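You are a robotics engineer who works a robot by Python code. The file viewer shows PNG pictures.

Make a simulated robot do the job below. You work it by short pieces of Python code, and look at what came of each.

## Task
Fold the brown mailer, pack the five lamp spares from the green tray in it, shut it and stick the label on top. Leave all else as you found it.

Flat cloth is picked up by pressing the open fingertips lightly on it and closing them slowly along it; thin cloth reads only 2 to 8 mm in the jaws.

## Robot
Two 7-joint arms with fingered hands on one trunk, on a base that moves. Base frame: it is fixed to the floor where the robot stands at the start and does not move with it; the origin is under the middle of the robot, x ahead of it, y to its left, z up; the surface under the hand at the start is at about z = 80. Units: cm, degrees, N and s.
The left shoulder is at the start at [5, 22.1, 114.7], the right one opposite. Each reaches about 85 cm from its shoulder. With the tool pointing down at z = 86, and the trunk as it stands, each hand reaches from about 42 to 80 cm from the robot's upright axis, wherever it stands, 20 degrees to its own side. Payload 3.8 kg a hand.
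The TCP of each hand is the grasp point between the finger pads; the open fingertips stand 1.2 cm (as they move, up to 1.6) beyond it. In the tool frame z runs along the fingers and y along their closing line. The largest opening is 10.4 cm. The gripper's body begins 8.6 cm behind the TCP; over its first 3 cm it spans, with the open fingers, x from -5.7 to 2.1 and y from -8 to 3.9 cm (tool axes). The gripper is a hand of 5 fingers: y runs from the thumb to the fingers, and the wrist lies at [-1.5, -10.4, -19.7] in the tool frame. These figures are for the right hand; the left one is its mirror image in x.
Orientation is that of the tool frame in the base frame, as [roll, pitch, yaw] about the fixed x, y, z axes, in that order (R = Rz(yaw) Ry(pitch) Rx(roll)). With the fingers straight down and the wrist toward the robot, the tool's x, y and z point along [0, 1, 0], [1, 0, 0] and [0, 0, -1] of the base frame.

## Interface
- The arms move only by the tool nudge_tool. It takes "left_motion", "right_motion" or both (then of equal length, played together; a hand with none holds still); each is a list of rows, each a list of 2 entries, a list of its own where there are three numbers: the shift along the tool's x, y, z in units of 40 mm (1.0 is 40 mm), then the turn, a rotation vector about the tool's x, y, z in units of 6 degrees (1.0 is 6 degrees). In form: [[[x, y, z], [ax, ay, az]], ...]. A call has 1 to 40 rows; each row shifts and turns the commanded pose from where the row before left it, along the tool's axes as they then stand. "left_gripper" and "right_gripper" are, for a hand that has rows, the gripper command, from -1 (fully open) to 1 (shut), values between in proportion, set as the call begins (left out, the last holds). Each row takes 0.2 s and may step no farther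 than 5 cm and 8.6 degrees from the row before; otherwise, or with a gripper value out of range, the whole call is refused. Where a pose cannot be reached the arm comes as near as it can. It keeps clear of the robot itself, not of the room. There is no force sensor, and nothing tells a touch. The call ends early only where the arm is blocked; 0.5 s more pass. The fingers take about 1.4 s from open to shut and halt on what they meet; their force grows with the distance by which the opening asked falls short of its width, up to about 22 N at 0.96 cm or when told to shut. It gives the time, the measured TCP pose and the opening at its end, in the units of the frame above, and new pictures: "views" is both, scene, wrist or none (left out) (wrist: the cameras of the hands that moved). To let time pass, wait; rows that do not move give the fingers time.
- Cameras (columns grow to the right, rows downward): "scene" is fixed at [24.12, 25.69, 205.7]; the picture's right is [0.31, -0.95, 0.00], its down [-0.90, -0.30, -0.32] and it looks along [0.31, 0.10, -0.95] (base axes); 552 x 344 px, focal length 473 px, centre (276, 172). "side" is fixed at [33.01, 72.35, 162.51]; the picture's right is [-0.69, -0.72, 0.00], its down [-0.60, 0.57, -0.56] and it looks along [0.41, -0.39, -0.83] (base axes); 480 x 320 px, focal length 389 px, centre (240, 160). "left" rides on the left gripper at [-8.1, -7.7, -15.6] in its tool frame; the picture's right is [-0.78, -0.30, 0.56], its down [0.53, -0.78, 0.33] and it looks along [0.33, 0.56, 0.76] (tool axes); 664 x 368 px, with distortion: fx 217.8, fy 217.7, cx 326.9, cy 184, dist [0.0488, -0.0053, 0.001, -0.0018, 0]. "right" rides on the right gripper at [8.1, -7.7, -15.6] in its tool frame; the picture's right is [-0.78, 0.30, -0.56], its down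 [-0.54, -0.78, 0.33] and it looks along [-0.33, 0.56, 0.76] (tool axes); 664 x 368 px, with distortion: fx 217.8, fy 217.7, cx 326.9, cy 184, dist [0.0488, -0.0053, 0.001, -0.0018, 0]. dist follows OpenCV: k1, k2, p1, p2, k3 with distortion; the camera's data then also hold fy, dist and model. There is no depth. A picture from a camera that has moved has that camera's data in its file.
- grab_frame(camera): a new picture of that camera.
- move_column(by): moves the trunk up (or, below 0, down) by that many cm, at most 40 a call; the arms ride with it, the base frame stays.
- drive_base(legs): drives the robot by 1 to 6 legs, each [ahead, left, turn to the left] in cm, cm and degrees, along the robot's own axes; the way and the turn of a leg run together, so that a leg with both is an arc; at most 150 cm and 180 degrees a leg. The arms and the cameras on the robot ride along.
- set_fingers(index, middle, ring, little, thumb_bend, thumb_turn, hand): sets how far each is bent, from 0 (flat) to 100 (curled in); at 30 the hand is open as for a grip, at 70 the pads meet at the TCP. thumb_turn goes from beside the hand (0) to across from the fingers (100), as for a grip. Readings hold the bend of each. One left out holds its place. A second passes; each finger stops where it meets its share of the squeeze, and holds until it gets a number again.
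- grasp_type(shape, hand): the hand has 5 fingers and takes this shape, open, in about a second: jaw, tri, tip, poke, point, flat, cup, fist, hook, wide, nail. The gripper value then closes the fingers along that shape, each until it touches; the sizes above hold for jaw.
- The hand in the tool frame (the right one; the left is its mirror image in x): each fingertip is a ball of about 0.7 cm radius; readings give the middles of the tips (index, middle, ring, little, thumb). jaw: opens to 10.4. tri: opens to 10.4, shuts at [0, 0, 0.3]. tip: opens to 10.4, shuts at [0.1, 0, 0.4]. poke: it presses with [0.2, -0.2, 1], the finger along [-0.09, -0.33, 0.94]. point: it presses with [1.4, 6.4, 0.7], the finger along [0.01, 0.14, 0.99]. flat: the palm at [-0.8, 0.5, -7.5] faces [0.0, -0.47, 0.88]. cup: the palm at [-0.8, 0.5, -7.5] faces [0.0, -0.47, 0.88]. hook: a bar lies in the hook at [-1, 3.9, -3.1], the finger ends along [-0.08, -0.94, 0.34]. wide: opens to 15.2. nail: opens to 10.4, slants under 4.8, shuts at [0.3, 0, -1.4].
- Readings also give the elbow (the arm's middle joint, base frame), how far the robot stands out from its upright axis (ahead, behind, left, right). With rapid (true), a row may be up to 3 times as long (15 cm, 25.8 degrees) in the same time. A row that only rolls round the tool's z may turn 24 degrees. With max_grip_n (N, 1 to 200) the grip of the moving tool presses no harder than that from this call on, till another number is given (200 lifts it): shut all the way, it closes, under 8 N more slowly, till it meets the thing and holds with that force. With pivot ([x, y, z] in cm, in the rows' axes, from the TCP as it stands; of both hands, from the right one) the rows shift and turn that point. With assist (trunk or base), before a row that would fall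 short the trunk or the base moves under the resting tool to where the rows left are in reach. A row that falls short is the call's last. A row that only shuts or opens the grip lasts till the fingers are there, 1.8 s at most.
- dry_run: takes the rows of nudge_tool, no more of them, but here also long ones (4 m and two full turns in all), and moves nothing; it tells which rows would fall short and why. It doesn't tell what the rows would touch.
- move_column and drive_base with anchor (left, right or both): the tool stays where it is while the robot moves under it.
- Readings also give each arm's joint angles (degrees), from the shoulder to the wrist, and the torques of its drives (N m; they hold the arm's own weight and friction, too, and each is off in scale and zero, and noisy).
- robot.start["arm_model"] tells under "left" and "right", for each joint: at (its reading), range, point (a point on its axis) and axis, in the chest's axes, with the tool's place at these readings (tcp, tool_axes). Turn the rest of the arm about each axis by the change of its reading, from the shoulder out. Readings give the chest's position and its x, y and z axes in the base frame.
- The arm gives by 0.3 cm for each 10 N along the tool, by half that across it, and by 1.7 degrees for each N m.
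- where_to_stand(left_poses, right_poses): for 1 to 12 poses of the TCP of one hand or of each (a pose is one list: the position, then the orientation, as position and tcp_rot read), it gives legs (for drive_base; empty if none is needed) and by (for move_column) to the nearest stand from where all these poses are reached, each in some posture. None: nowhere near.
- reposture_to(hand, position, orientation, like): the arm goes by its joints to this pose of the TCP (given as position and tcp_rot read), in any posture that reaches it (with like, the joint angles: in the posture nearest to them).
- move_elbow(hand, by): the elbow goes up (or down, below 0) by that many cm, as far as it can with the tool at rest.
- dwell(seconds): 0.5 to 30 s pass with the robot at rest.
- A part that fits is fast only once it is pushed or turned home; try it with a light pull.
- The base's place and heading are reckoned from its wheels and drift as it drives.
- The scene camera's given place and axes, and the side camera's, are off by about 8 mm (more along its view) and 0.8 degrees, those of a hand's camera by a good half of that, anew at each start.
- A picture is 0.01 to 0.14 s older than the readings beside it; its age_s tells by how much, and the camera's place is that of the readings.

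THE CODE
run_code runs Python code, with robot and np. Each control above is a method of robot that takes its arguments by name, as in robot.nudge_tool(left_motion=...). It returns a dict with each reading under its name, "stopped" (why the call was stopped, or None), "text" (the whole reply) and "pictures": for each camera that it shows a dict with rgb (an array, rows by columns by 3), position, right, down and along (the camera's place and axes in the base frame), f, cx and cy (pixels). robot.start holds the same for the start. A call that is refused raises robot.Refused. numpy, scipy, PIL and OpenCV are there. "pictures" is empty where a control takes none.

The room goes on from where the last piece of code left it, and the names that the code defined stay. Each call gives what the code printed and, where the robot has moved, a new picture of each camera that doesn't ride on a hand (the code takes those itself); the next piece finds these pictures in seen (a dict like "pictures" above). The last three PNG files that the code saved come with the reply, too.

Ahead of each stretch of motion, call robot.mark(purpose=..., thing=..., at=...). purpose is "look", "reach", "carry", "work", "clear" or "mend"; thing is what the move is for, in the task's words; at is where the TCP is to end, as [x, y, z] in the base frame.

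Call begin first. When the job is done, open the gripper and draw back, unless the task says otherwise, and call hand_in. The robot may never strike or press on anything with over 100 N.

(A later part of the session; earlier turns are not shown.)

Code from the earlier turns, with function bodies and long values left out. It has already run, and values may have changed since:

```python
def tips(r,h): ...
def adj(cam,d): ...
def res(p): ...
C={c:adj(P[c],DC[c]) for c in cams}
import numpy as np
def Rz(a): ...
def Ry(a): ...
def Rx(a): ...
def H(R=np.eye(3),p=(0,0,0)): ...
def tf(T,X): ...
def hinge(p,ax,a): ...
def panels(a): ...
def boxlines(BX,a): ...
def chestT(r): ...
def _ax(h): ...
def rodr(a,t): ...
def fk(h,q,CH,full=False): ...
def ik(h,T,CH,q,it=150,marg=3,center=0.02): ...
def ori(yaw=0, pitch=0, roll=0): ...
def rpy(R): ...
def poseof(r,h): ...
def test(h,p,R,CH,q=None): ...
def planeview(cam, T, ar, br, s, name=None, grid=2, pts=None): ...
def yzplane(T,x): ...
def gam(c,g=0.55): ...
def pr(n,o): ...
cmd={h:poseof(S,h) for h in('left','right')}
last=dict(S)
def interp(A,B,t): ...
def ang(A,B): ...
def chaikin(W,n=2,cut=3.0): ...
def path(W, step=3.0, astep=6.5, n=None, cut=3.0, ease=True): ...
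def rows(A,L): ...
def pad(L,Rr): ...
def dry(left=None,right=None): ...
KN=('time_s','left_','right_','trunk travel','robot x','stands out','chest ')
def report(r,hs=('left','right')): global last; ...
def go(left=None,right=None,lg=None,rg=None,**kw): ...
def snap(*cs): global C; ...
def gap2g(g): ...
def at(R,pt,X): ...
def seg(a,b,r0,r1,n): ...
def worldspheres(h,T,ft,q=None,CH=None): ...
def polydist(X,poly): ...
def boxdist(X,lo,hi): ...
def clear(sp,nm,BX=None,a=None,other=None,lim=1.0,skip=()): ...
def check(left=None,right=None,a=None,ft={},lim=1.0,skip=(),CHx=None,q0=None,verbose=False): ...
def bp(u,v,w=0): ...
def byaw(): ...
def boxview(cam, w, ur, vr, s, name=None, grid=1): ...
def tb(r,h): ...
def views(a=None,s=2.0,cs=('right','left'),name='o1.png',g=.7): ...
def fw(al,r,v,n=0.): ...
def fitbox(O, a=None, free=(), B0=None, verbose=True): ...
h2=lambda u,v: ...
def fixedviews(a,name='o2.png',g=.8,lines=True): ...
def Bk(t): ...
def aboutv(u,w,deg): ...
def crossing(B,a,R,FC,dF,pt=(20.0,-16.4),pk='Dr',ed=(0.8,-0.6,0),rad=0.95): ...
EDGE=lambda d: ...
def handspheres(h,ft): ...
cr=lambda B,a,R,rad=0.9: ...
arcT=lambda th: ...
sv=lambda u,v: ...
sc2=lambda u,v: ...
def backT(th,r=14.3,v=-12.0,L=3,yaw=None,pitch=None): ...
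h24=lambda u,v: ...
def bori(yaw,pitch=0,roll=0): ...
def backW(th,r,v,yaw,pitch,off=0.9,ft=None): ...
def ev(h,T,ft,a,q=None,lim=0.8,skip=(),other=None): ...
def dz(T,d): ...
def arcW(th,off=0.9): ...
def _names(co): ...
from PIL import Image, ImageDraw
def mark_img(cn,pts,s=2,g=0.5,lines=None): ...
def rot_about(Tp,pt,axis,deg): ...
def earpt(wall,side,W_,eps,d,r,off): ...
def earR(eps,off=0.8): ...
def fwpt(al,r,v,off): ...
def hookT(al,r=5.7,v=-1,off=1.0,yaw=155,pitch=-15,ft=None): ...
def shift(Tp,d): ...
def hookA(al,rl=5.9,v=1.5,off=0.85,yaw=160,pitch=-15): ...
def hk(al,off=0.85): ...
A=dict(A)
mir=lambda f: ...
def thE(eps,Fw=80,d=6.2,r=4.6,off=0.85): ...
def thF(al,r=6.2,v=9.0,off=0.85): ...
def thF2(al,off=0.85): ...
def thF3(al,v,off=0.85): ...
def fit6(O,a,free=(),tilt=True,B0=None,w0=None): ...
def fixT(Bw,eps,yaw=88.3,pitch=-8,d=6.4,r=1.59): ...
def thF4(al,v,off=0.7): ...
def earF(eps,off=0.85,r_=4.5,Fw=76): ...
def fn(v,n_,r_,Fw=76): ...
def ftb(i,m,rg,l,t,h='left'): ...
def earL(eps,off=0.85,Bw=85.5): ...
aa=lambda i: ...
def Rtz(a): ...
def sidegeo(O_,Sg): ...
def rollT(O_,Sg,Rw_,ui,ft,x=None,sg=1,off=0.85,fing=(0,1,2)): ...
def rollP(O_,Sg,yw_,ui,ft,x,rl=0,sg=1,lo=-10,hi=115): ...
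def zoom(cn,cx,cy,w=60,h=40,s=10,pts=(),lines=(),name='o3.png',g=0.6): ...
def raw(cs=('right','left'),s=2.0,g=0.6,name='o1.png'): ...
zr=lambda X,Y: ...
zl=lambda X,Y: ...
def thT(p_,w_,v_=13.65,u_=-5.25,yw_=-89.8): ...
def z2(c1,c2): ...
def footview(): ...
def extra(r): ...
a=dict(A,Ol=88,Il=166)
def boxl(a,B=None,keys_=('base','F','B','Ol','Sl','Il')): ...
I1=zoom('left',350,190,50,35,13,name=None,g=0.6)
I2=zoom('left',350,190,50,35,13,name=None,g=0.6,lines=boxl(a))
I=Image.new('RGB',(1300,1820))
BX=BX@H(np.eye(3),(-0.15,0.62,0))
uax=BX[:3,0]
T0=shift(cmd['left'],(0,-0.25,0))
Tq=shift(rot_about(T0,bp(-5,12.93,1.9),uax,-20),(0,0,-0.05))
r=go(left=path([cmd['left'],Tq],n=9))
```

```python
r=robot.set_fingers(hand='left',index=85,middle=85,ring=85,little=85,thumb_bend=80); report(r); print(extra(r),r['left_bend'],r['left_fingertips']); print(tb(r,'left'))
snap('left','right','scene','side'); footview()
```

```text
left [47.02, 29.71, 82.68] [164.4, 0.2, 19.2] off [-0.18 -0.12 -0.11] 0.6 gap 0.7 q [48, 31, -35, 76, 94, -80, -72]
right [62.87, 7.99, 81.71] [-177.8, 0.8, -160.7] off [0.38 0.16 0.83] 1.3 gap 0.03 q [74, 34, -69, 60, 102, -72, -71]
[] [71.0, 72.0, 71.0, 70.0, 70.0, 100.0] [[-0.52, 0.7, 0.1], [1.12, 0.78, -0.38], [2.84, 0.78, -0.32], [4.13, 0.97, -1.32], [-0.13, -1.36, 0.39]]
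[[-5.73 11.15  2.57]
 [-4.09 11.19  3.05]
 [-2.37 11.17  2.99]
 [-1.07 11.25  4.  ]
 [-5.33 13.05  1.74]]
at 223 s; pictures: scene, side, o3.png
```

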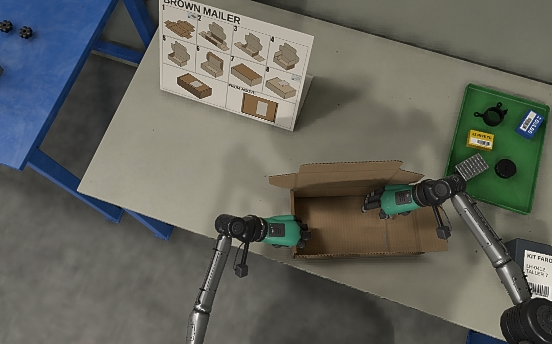

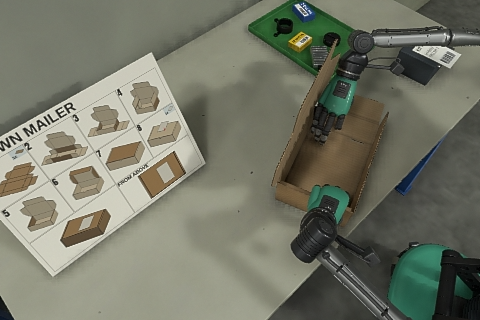

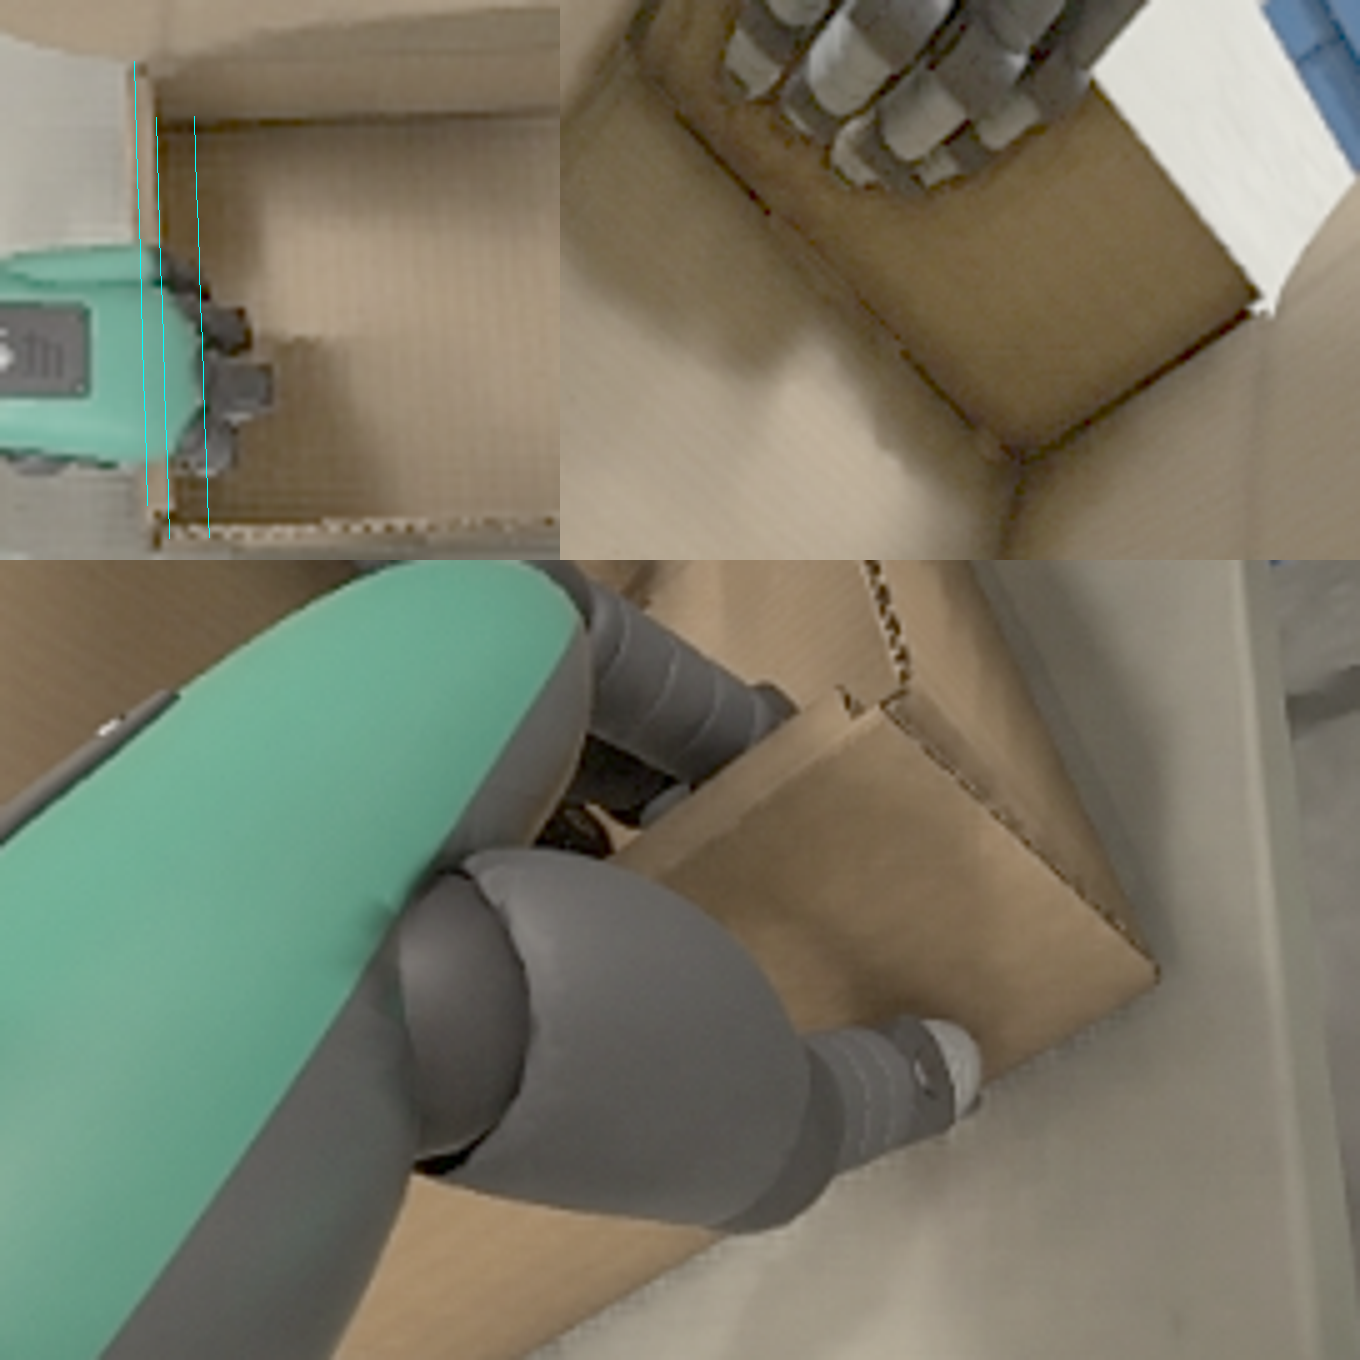

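```python
Tq=shift(rot_about(cmd['left'],bp(-5,12.4,1.9),uax,15),(0,-0.05,-0.6))
print(np.round(tf(np.linalg.inv(BX),tf(Tq,np.array(last['left_fingertips']))),2))
r=go(left=path([cmd['left'],Tq],n=7)); print(extra(r),r['left_bend'],r['left_fingertips']); print(tb(r,'left')); print([k for k in r if k not in last or 'sound' in k or 'hear' in k])
snap('left','right','scene','side'); footview()
```

```text
[[-5.51 10.99  1.75]
 [-3.87 10.92  2.23]
 [-2.15 10.93  2.17]
 [-0.86 10.76  3.17]
 [-5.13 13.04  1.42]]
>> None ["left joints allow a turn about the tool's z of: [110.0, -170.0]"]
left [47.02, 29.73, 82.36] [179.0, -0.2, 19.5] off [-0.25  0.1   0.32] 0.3 gap 0.53 q [54, 30, -43, 80, 82, -82, -62]
right [62.86, 7.99, 81.71] [-177.8, 0.8, -160.7] off [0.37 0.16 0.83] 1.3 gap 0.03 q [74, 34, -69, 60, 102, -72, -71]
[] [72.0, 73.0, 72.0, 72.0, 70.0, 100.0] [[-0.44, 0.56, 0.08], [1.11, 0.55, -0.59], [2.68, 0.48, -0.59], [3.98, 0.43, -1.53], [-0.13, -1.36, 0.39]]
[[-5.64 11.3   2.09]
 [-4.09 11.32  2.76]
 [-2.52 11.4   2.77]
 [-1.22 11.46  3.71]
 [-5.33 13.22  1.75]]
[]
at 225 s; pictures: scene, side, o3.png
```

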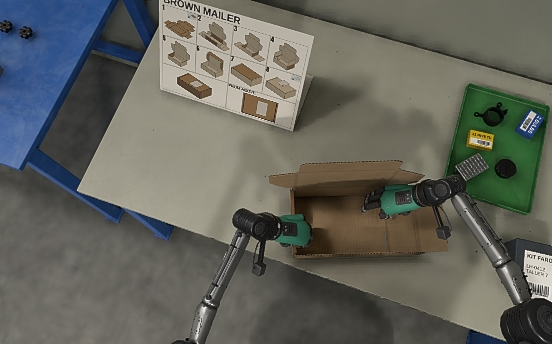

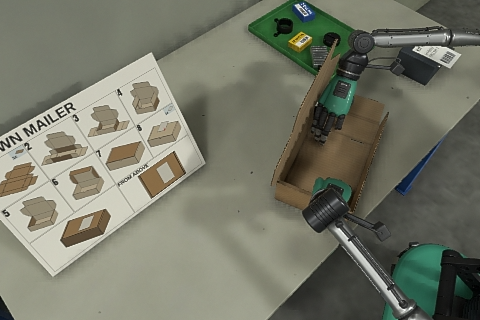

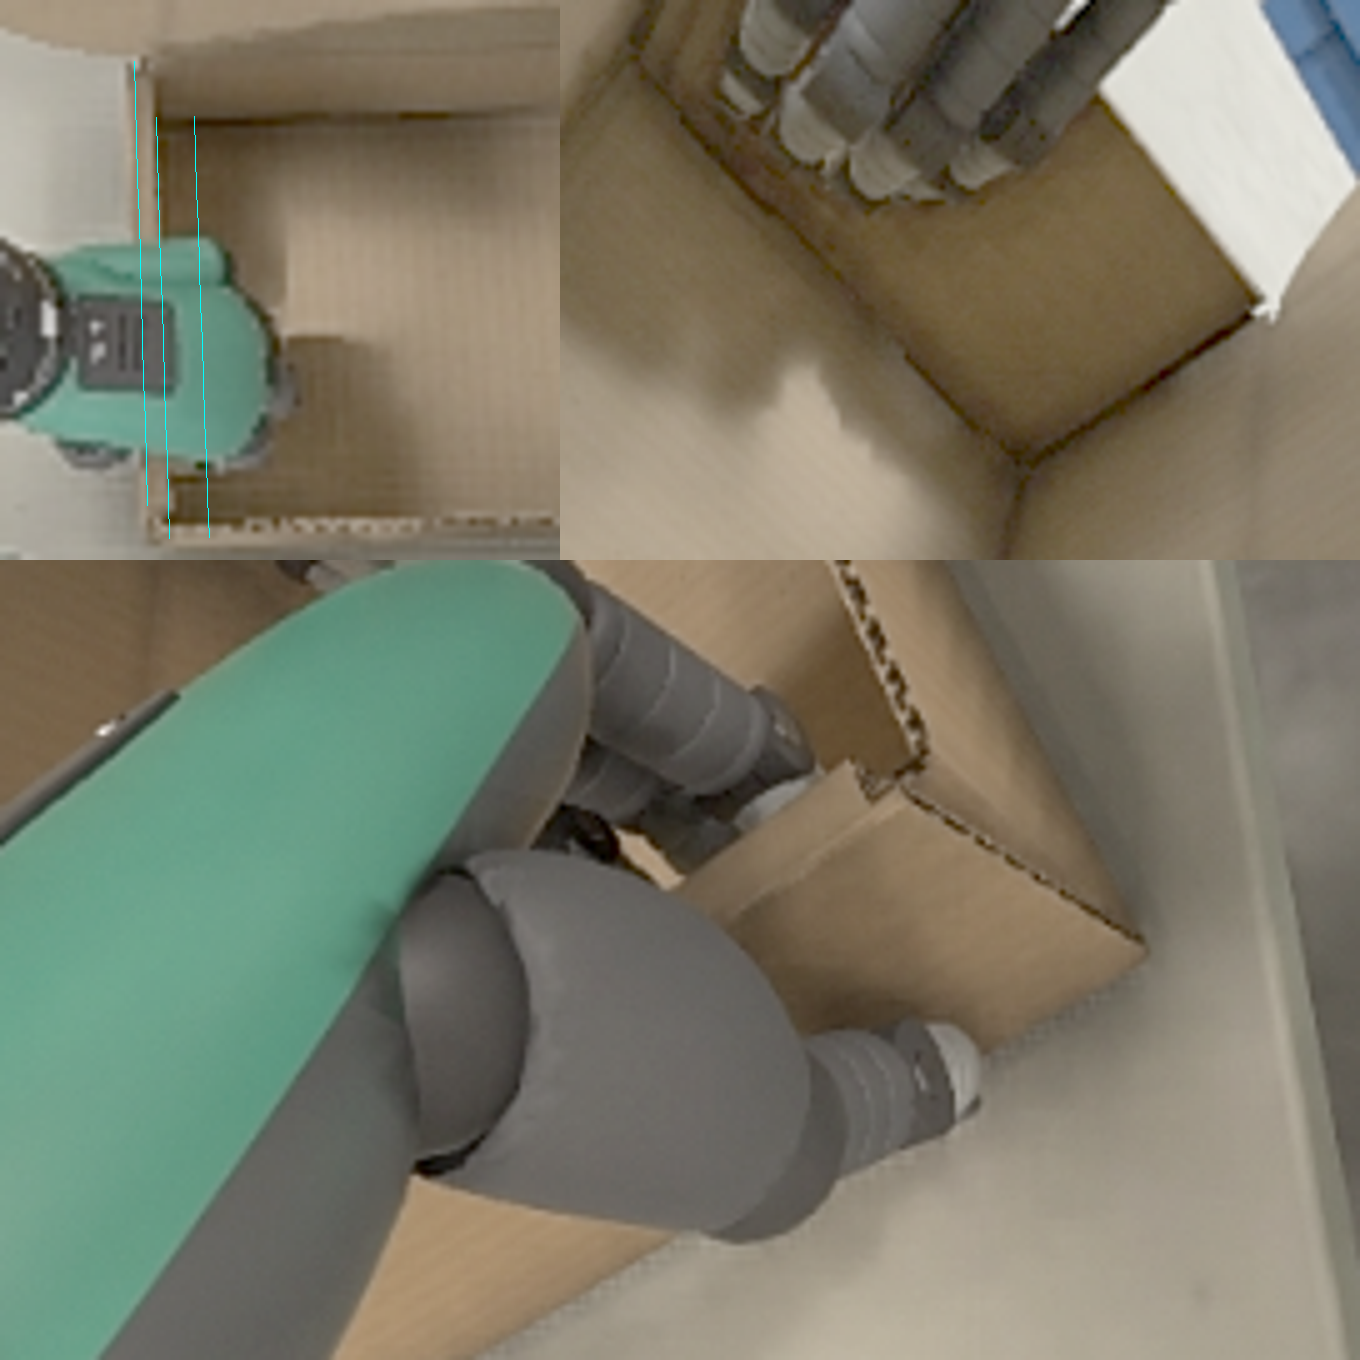

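```python
print(r['text'][-700:])
r=robot.set_fingers(hand='left',index=59,middle=59,ring=59,little=59); report(r); print(extra(r),r['left_bend'],r['left_fingertips']); print(tb(r,'left'))
snap('left','right','scene','side'); footview()
```

```text
ight_finger_gap: 0.03
right_shape: fingers
right_bend: [75.0, 28.0, 30.0, 31.0, 71.0, 100.0]
right_fingertips: [[0.71, -0.19, -0.39], [-1.09, 6.25, 0.27], [-2.7, 5.93, 0.05], [-4.27, 5.78, -1.92], [-0.3, -1.14, 0.41]]
right_joint angles: [73.8, 33.7, -69.0, 59.9, 101.7, -71.6, -71.1]
right_joint torques: [12.34, 4.39, 1.75, 1.46, -0.2, -0.43, 0.19]
right_elbow: [42.21, -21.98, 105.0]
left joints allow a turn about the tool's z of: [110.0, -170.0]
trunk travel left (down, up): [-22.5, 23.2]
robot x, y, heading: [1.5, 0.47, 21.6]
stands out: [65.4, 35.4, 43.0, 43.3]
chest position: [2.71, 1.41, 115.28]
chest axes: [[0.9196, 0.3674, -0.1392], [-0.3711, 0.9286, -0.0006], [0.129, 0.0522, 0.9903]]
left [47.09, 29.71, 82.04] [179.0, 0.2, 20.1] off [-0.18  0.08  0.  ] 0.5 gap 2.53 q [53, 30, -43, 80, 82, -82, -61]
right [62.87, 7.99, 81.71] [-177.8, 0.7, -160.8] off [0.38 0.16 0.83] 1.3 gap 0.03 q [74, 34, -69, 60, 102, -72, -71]
[] [59.0, 60.0, 60.0, 60.0, 67.0, 100.0] [[-0.4, 2.39, 0.12], [1.25, 2.43, -0.23], [2.71, 2.2, -0.23], [4.19, 2.19, -1.21], [0.01, -1.62, 0.53]]
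[[-5.51  9.43  1.76]
 [-3.86  9.41  2.11]
 [-2.4   9.66  2.1 ]
 [-0.92  9.7   3.07]
 [-5.15 13.43  1.28]]
at 226 s; pictures: scene, side, o3.png
```

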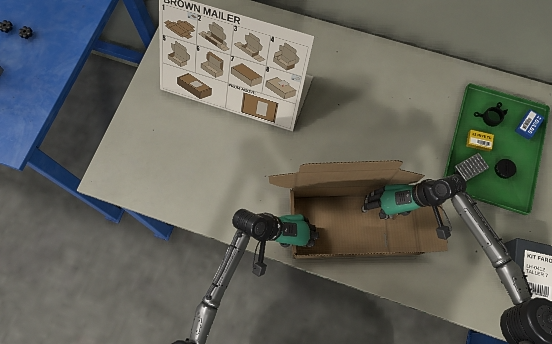

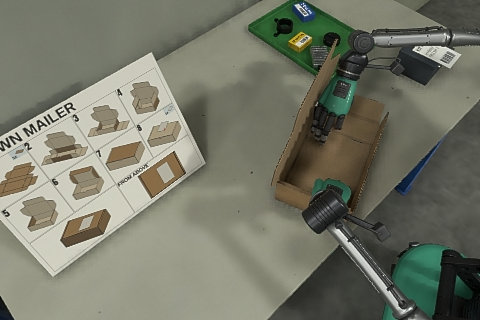

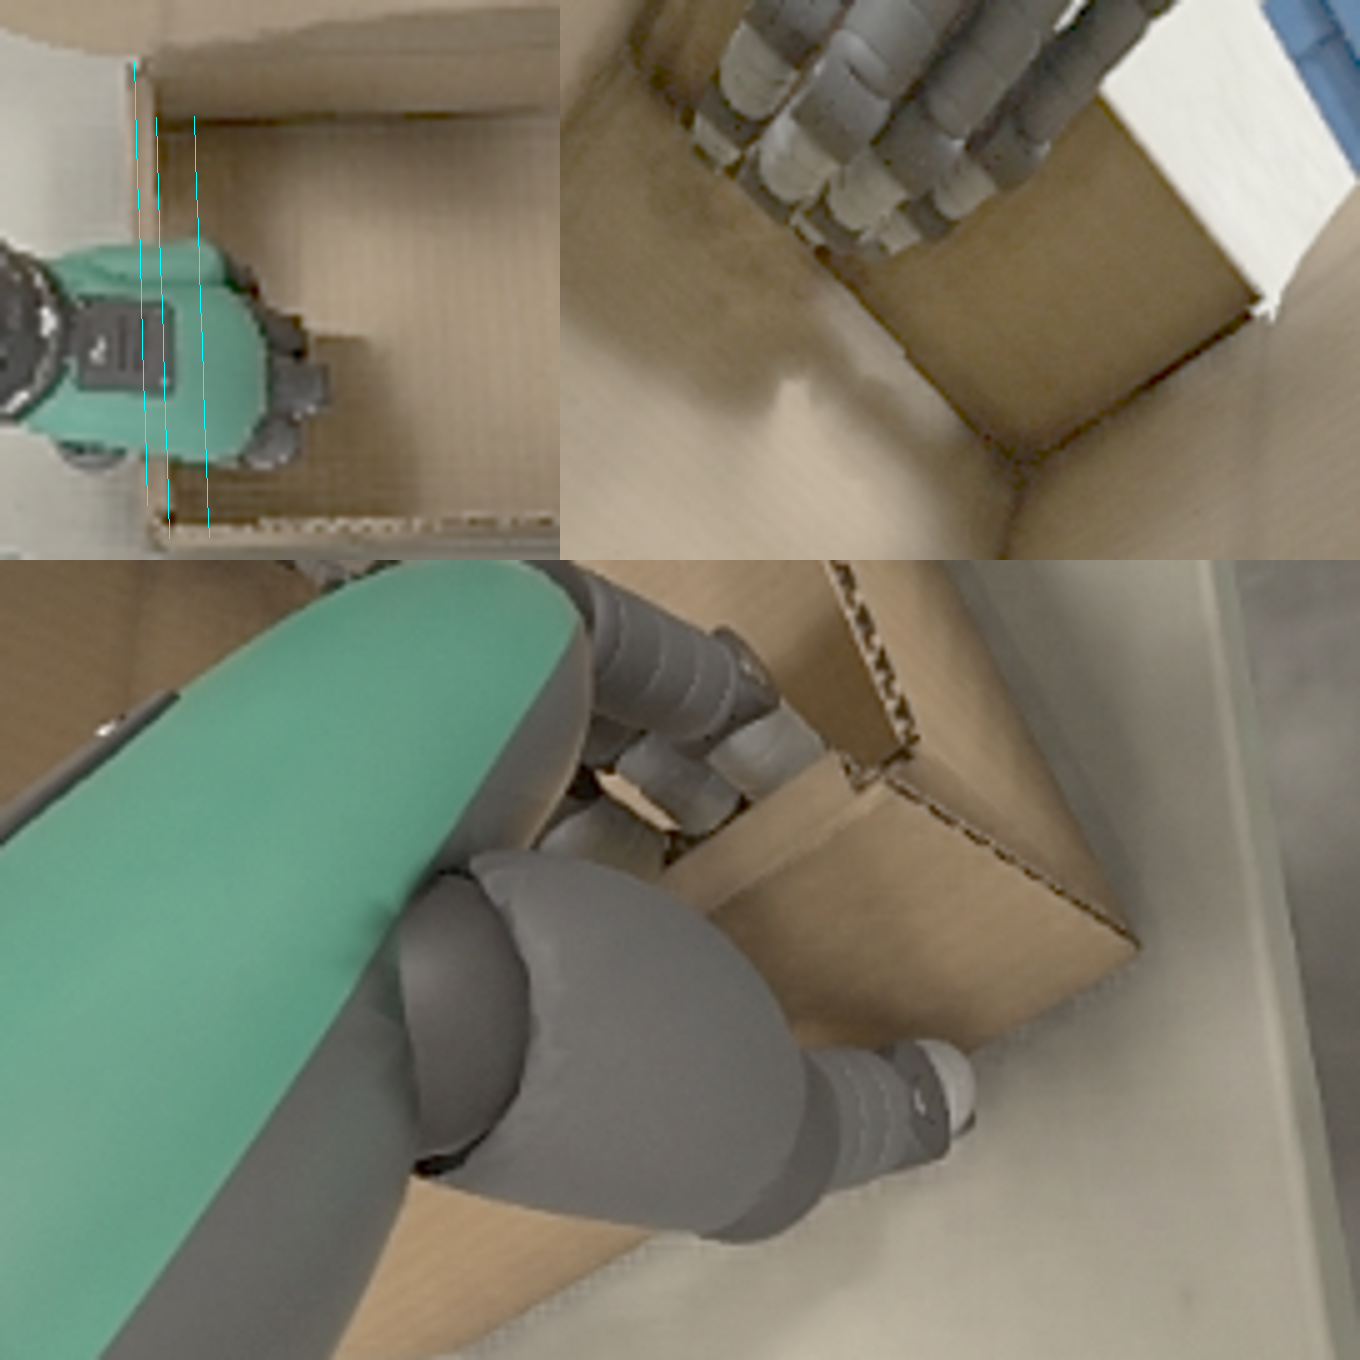

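```python
A.update(Ol=90,Il=180,F=88,B=88,Br=85)
raw(g=0.55); fixedviews(A)
```

```text
at 226 s; pictures: o1.png, o2.png
```

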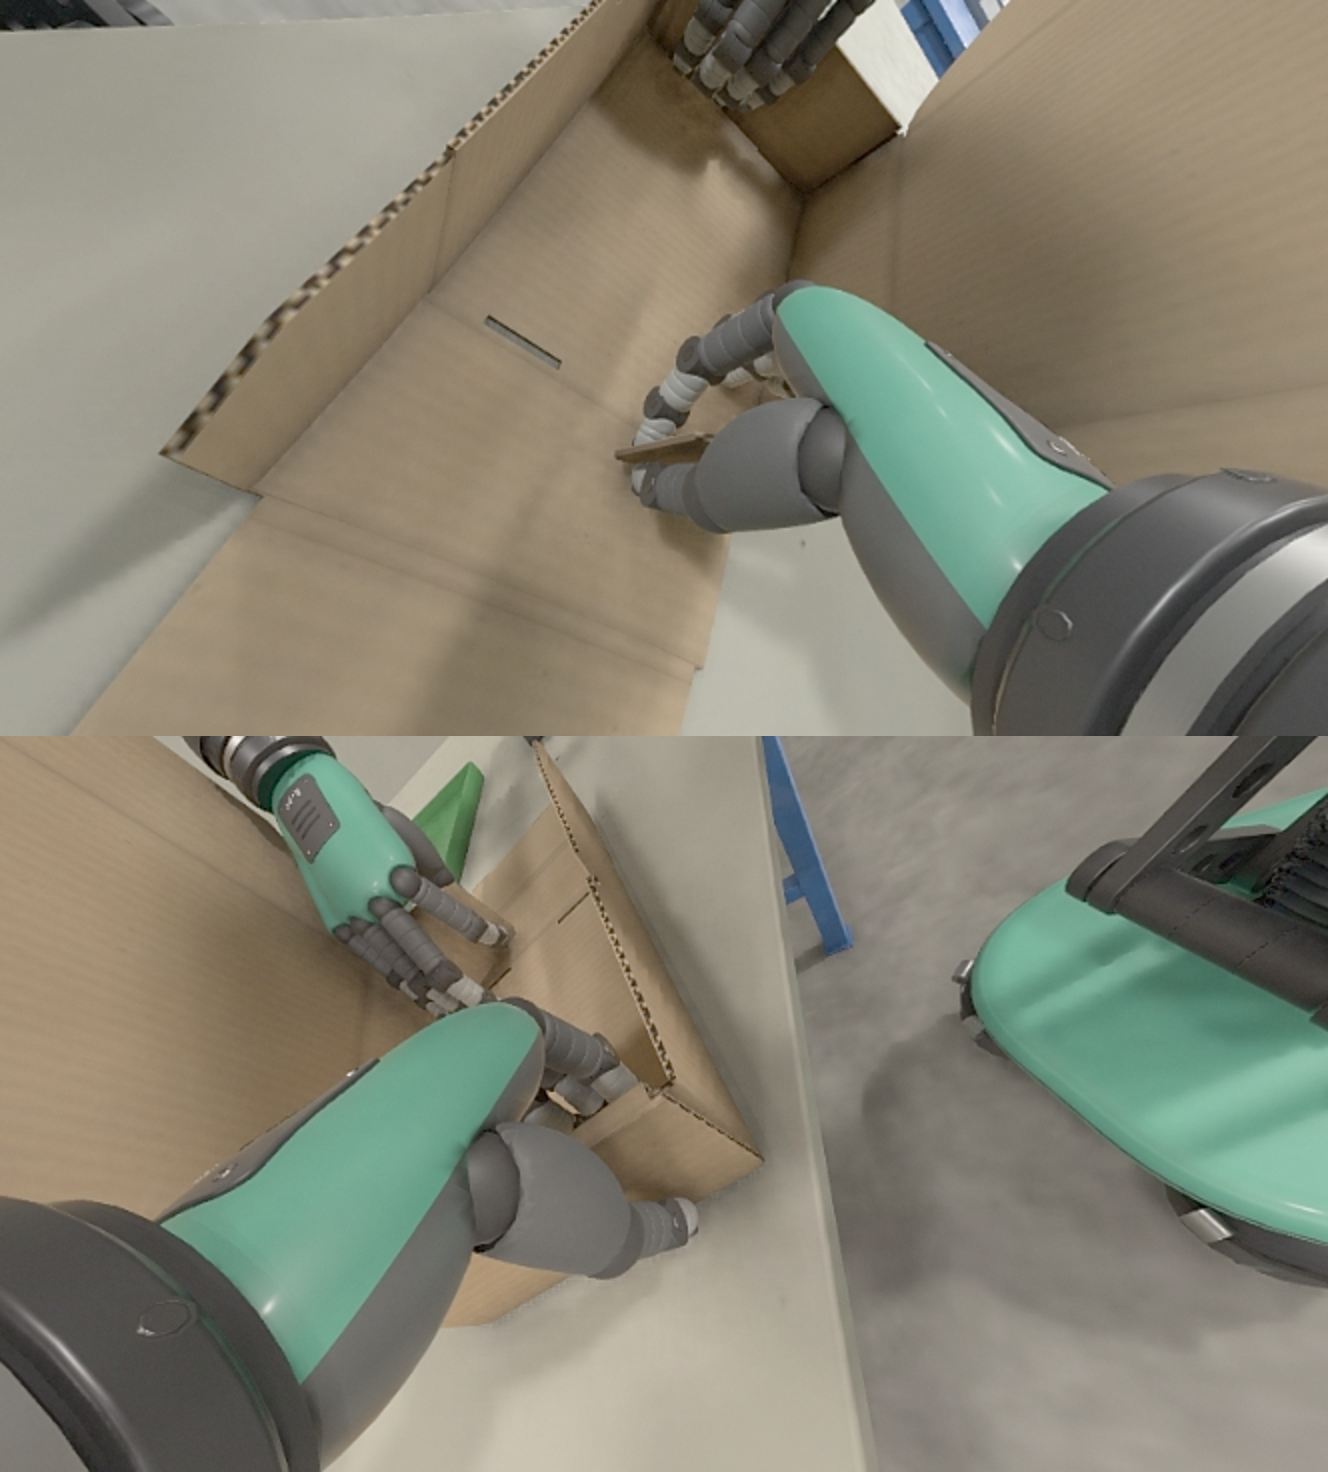

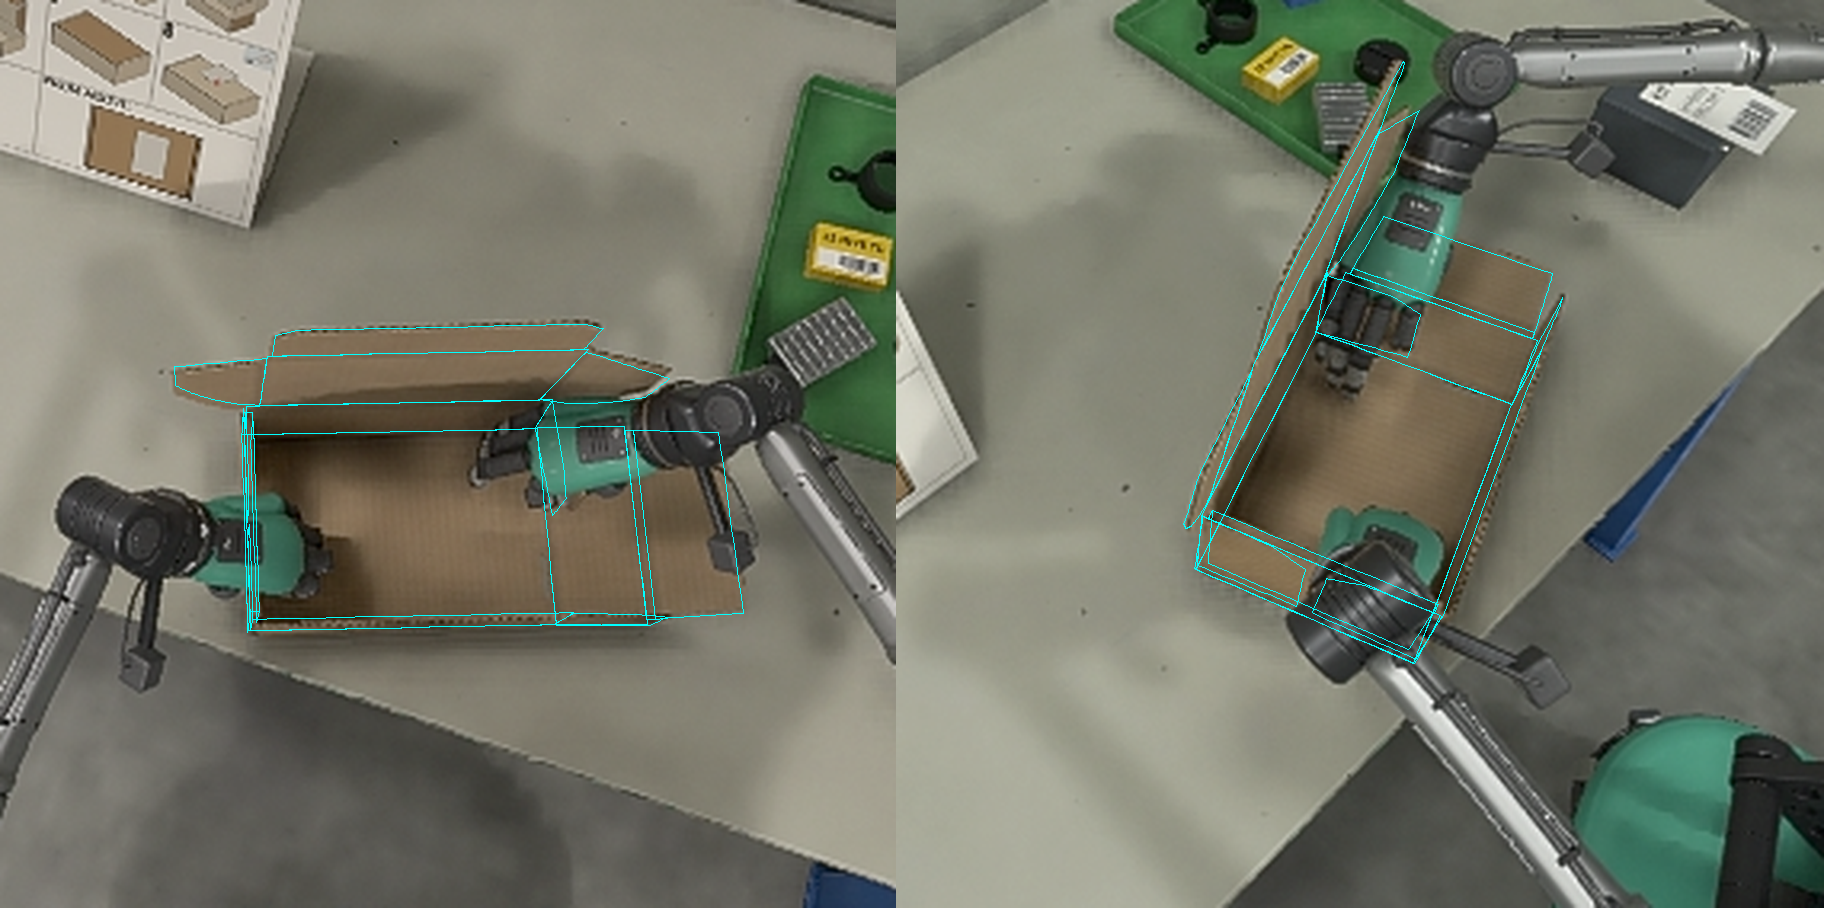

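```python
O=[('left',h2(761,1159-736),'Ol',-8.55,12.78),('left',h2(492,1322-736),'Ol',8.55,12.78),('left',h2(664,1094-736),'Ol',-8.55,20.33),('left',h2(670,1080-736),'F',-15.85,12.55),
('right',h2(452,149),'F',-15.85,-12.55),('right',h2(428,296),'base',-8.45,-12.6),('right',h2(904,137),'B',16.0,12.55),('right',h2(702,669),'Or',8.55,-20.33),('right',h2(258,494),'Or',-8.55,-20.33),('right',h2(807,194),'base',8.3,11.9),
('scene',sc2(745,613),'Ir',-7.8,-28.1),('side',sv(1554,268),'Ir',-7.8,-28.1)]
Bf,af=fit6(O,A,free=('Ol','F','B'),tilt=False)
print(np.linalg.inv(BX)@Bf)
```

```text
fit [55.8  20.43 20.35 -0.    0.   -0.   90.55 86.68 84.12] ('Ol', 'F', 'B')
 res [[0.3, 0.2], [-0.2, 0.4], [0.0, -0.0], [0.1, 0.1], [-0.1, 0.2], [-0.3, 0.1], [-0.0, 0.0], [0.1, -0.0], [-0.4, 0.0], [-0.6, 0.7], [-0.3, -0.3], [-0.4, 0.4]]
[[ 1.   -0.02  0.   -0.02]
 [ 0.02  1.    0.    0.17]
 [ 0.    0.    1.    0.  ]
 [ 0.    0.    0.    1.  ]]
at 226 s; pictures: none, as the robot has not moved
```

```python
BX=Bf.copy(); uax=BX[:3,0]; A.update(F=86.7,B=85,Ol=90,L=10)
r=robot.set_fingers(hand='left',index=50,middle=30,ring=30,little=30,thumb_bend=56); report(r); print(r['left_bend'],r['left_fingertips']); print(tb(r,'left'))
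ftF=np.array([[-0.6,3.3,0.45],[1.1,5.9,0.4],[2.75,5.95,0.05],[4.27,5.78,-1.92],[0,-2.7,0.4]])
def midT(u_,v_,w_,p_=0,yw_=-90,rl=0): return at(bori(yw_,p_,rl),ftF[1],bp(u_,v_,w_))
Tup=shift(cmd['left'],(0.5,0.3,7.6)); Tov=midT(-0.9,12.35,9.6); Tpr=midT(-0.9,12.35,7.75)
P1=path([cmd['left'],Tup,Tov],step=2.6,cut=1.2)+path([Tov,Tpr],n=4)+[Tpr]
check(left=P1[:-4],a=A,ft={'left':ftF},lim=0.6)
```

```text
left [47.08, 29.67, 82.03] [179.0, 0.2, 20.0] off [-0.19  0.04 -0.01] 0.4 gap 4.41 q [53, 30, -43, 80, 82, -82, -61]
right [62.87, 7.99, 81.71] [-177.8, 0.7, -160.8] off [0.38 0.16 0.83] 1.3 gap 0.03 q [74, 34, -69, 60, 102, -72, -71]
[51.0, 31.0, 34.0, 38.0, 49.0, 100.0] [[-0.63, 3.23, 0.41], [1.1, 5.74, 0.38], [2.64, 5.52, 0.02], [4.23, 5.14, -1.59], [0.0, -2.68, 0.32]]
[[-5.61  8.46  1.48]
 [-3.9   5.94  1.55]
 [-2.36  6.16  1.9 ]
 [-0.76  6.56  3.49]
 [-4.95 14.37  1.46]]
rows 9 ik err {'left': np.float64(0.0), 'right': np.float64(0.0)} end q {'left': [64, 35, -42, 74, 89, -90, -64], 'right': [73, 33, -68, 59, 100, -73, -72]}
  r base/middle_tip -0.70@0; r table/middle_tip -0.57@0; r Br/index -0.51@8; r base/ring_tip -0.46@8; r Or/thumb_tip -0.45@8; r Dr/palm -0.35@8; r table/ring_tip -0.33@8; r table/thumb_tip -0.32@8; r Br/palm -0.05@8; r Br/little 0.09@8; r Or/index_tip 0.30@8; r Br/index_tip 0.33@8; r Or/thumb 0.35@0; r base/middle 0.41@8; r table/index_tip 0.43@8; r table/thumb 0.48@0; r base/ring 0.52@0; r Dr/flange 0.53@0; r table/middle 0.54@8
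at 228 s; pictures: scene, side
```

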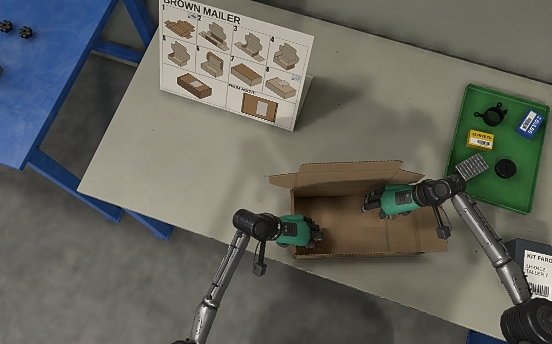

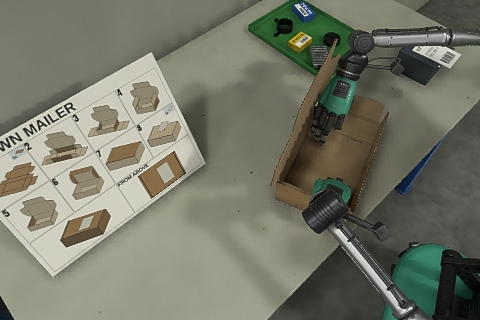

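```python
robot.mark(purpose='work',thing='left inner wall and its tabs',at=Tpr[:3,3].round(1).tolist())
r=go(left=P1); print(extra(r),r['left_bend'],r['left_fingertips']); print(tb(r,'left'))
snap('left','right','scene','side'); footview()
```

```text
>> None ["left joints allow a turn about the tool's z of: [100.0, -140.0]"]
left [47.35, 36.93, 88.83] [179.0, -0.4, 20.5] off [-0.23  0.08  0.48] 1.1 gap 4.41 q [61, 34, -39, 74, 87, -90, -65]
right [62.85, 7.97, 81.71] [-177.8, 0.8, -160.7] off [0.36 0.14 0.83] 1.3 gap 0.06 q [74, 34, -69, 60, 102, -72, -71]
[] [51.0, 30.0, 30.0, 30.0, 48.0, 100.0] [[-0.63, 3.23, 0.41], [1.09, 5.87, 0.4], [2.75, 6.08, -0.02], [4.27, 5.69, -1.96], [0.0, -2.68, 0.32]]
[[-2.8  15.17  8.27]
 [-1.08 12.53  8.34]
 [ 0.58 12.34  8.78]
 [ 2.09 12.76 10.72]
 [-2.19 21.08  8.26]]
at 231 s; pictures: scene, side, o3.png
```

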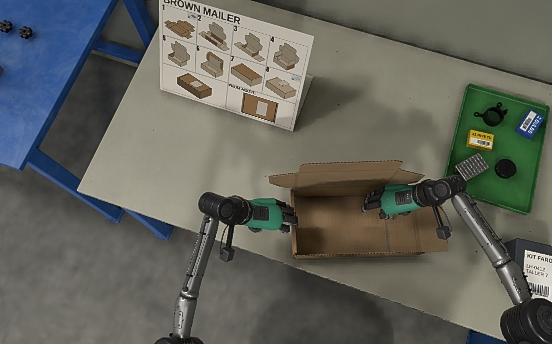

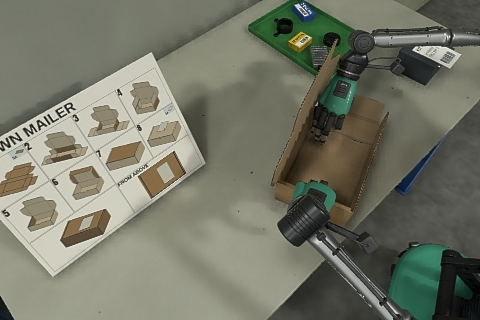

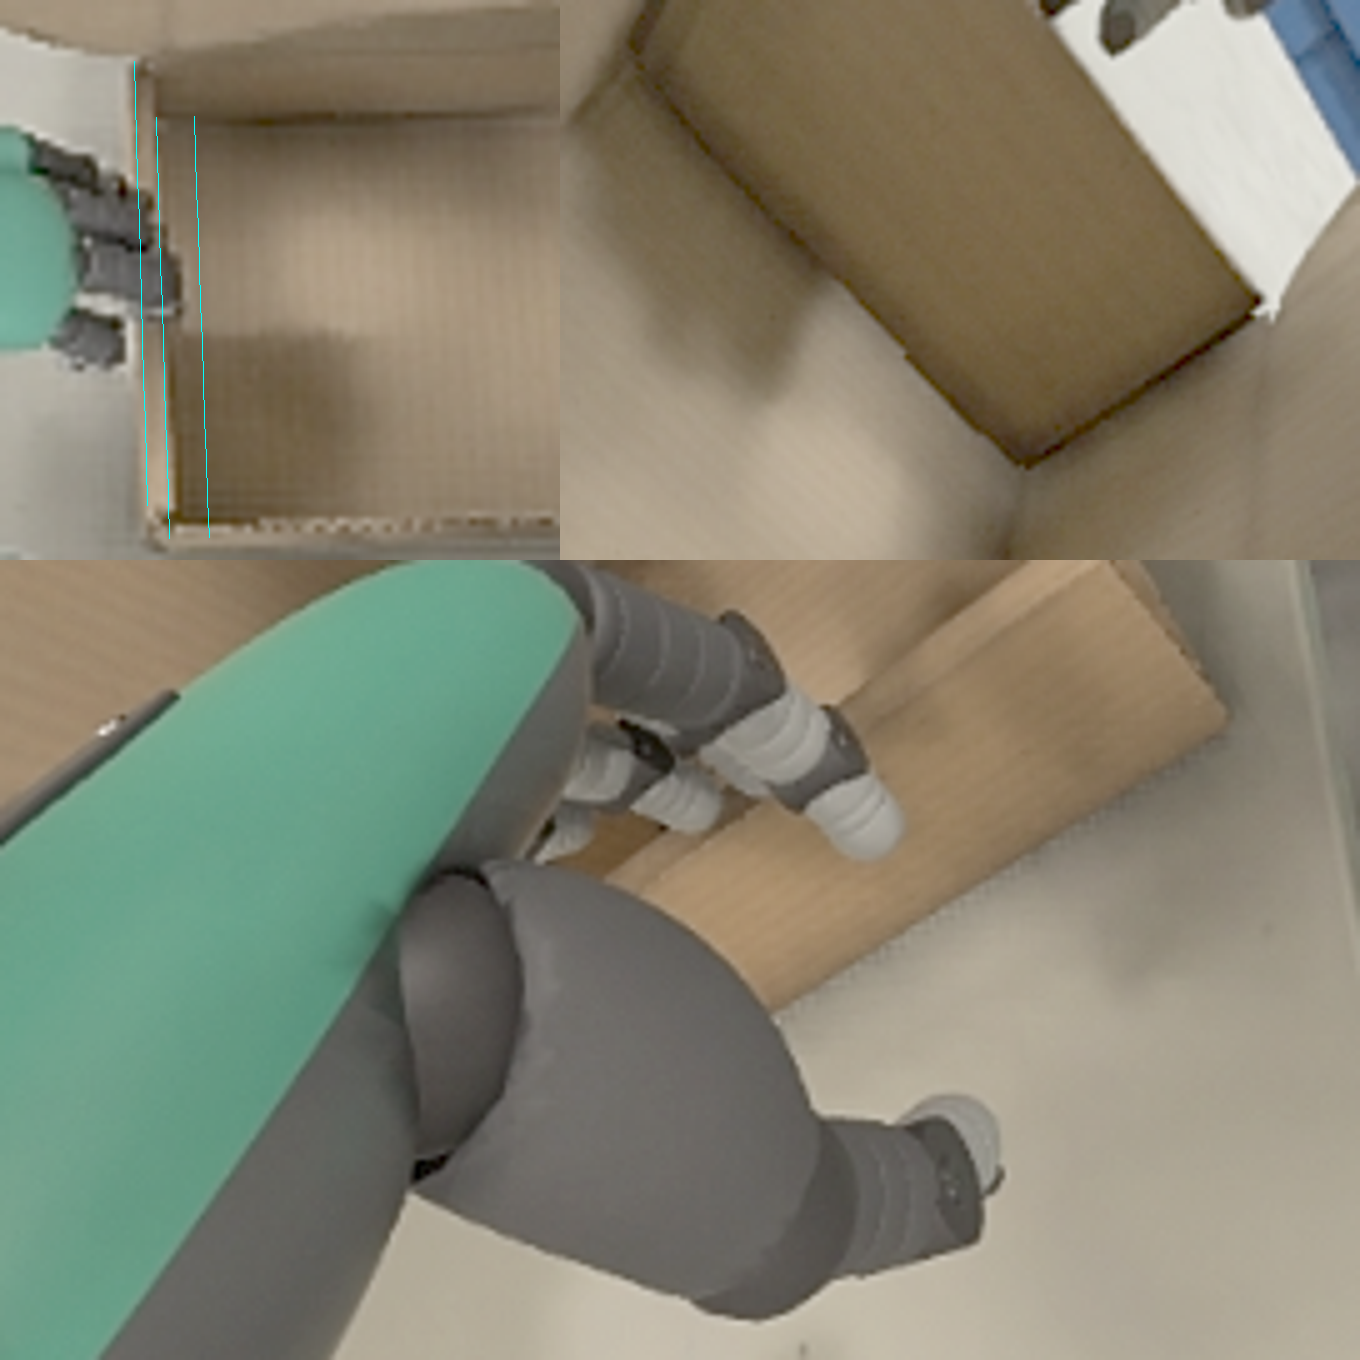

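```python
sl=[[bp(-8.15,12.78,7.55),bp(-8.15,12.03,7.55),bp(8.15,12.03,7.55),bp(8.15,12.78,7.55),bp(-8.15,12.78,7.55)]]
I1=zoom('left',368,135,24,20,14,name=None,g=0.6); I2=zoom('left',368,135,24,20,14,name=None,g=0.6,lines=sl)
fl=[[bp(-8,11.9,0.15),bp(8,11.9,0.15)],[bp(-8.15,11.9,7.7),bp(8.15,11.9,7.7)]]
I3=zoom('right',420,80,42,30,8,name=None,g=0.45); I4=zoom('right',420,80,42,30,8,name=None,g=0.45,lines=fl)
I5=zoom('side',290,200,28,22,12,name=None,g=0.6); I6=zoom('side',290,200,28,22,12,name=None,g=0.6,lines=sl)
I=Image.new('RGB',(1344,1570)); I.paste(I1,(0,0)); I.paste(I2,(672,0)); I.paste(I3,(0,560)); I.paste(I4,(672,560)); I.paste(I5,(0,1040)); I.paste(I6,(672,1040)); I.save('o3.png')
```

```text
at 231 s; pictures: o3.png
```

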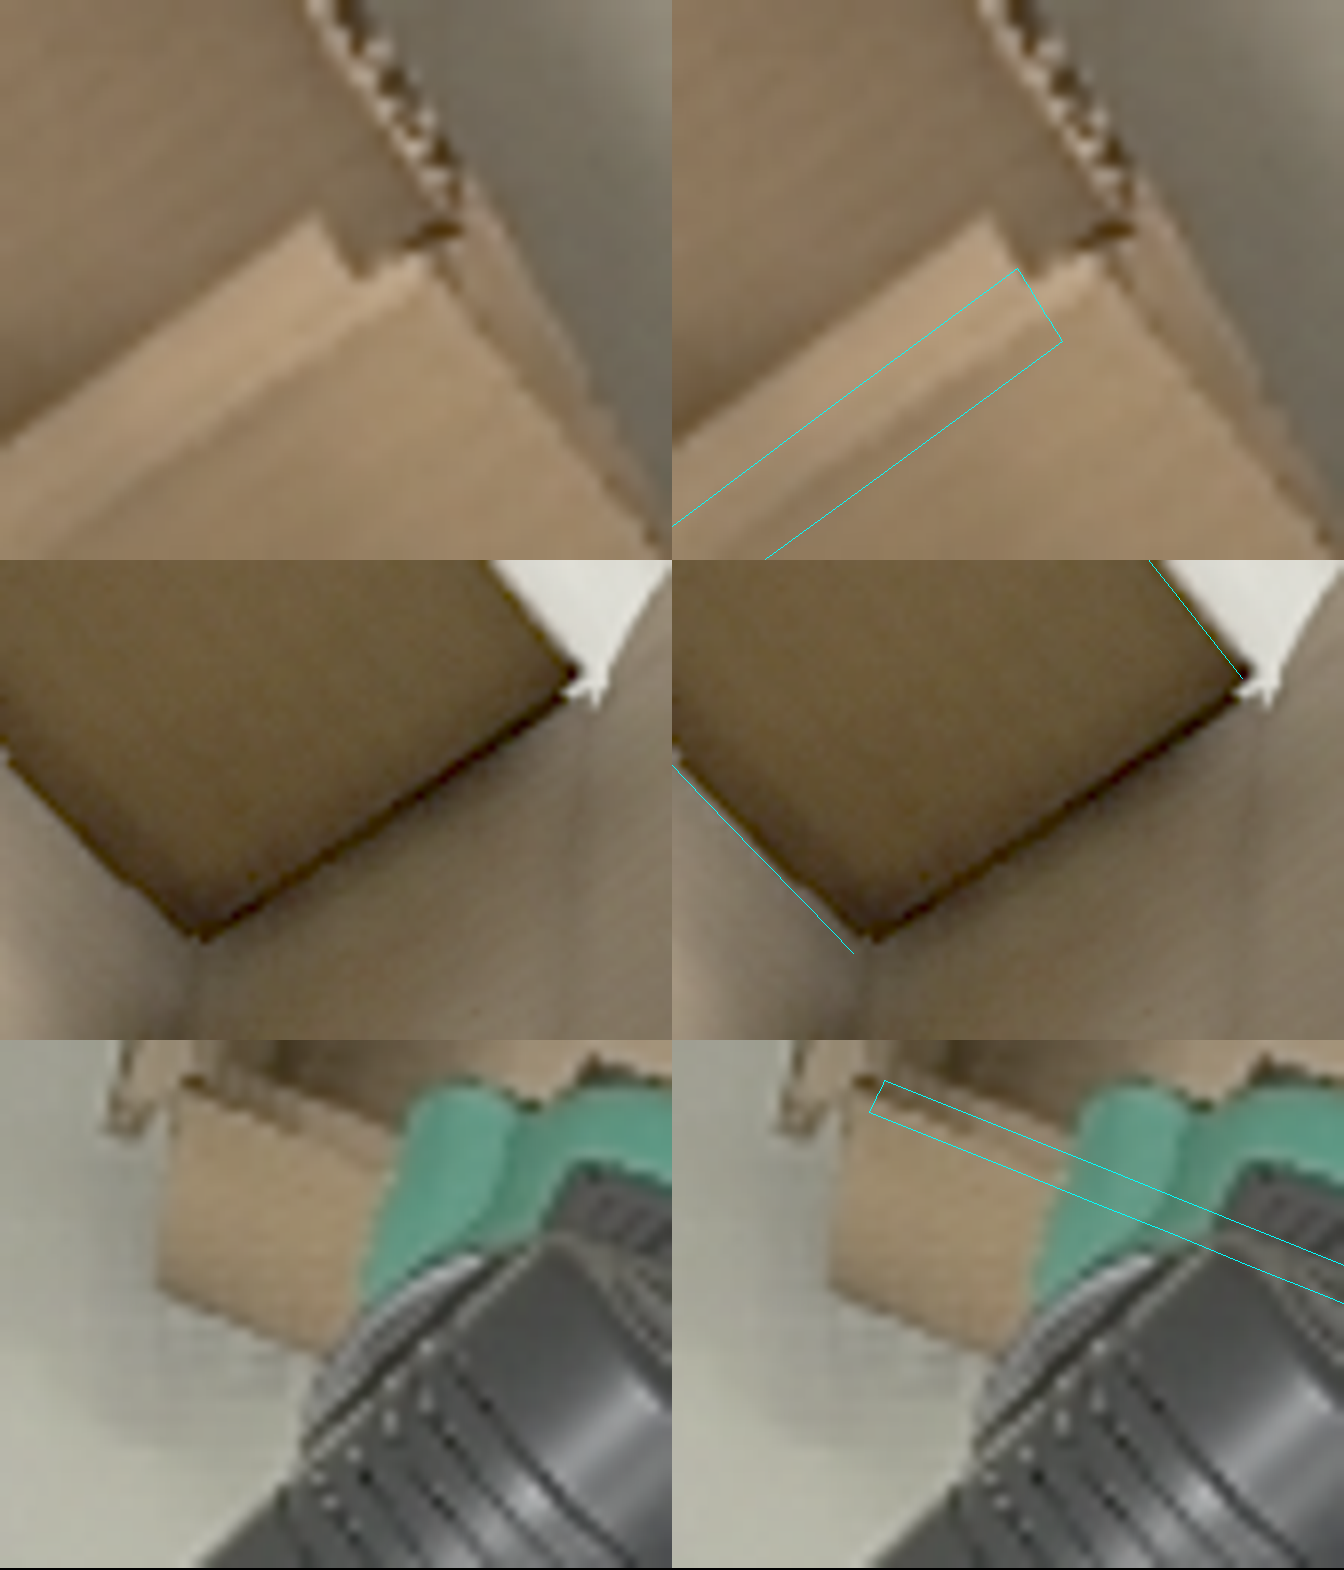

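```python
Ta=midT(-0.9,12.2,9.0); Tb=midT(-0.9,11.8,8.9); Tc=midT(-0.9,11.8,7.55)
P1=[interp(cmd['left'],Ta,0.6),Ta,Tb]+path([Tb,Tc],n=4)+[Tc]
old=C['right']['rgb'].copy()
r=go(left=P1); print(extra(r),r['left_bend'],r['left_fingertips']); print(tb(r,'left'))
snap('left','right','scene','side')
I1=zoom('left',368,135,24,20,14,name=None,g=0.6); I2=zoom('left',340,180,42,35,8,name=None,g=0.6,lines=sl)
I3=zoom('right',420,80,42,30,8,name=None,g=0.45); I4=zoom('right',420,80,42,30,8,name=None,g=0.45,lines=fl)
I=Image.new('RGB',(1344,1040)); I.paste(I1,(0,0)); I.paste(I2,(672,0)); I.paste(I3,(0,560)); I.paste(I4,(672,560)); I.save('o3.png')
```

```text
>> None ["left joints allow a turn about the tool's z of: [100.0, -140.0]"]
left [47.74, 36.2, 88.69] [179.0, -0.4, 20.5] off [-0.03 -0.13  0.54] 1.1 gap 4.41 q [61, 33, -39, 74, 87, -90, -64]
right [62.86, 7.97, 81.71] [-177.8, 0.8, -160.7] off [0.37 0.14 0.83] 1.3 gap 0.05 q [74, 34, -69, 60, 102, -72, -71]
[] [51.0, 30.0, 30.0, 30.0, 48.0, 100.0] [[-0.63, 3.23, 0.41], [1.09, 5.87, 0.4], [2.75, 6.08, -0.02], [4.27, 5.69, -1.96], [0.0, -2.68, 0.32]]
[[-2.69 14.35  8.13]
 [-0.97 11.71  8.2 ]
 [ 0.69 11.52  8.64]
 [ 2.2  11.94 10.58]
 [-2.08 20.26  8.12]]
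at 233 s; pictures: scene, side, o3.png
```

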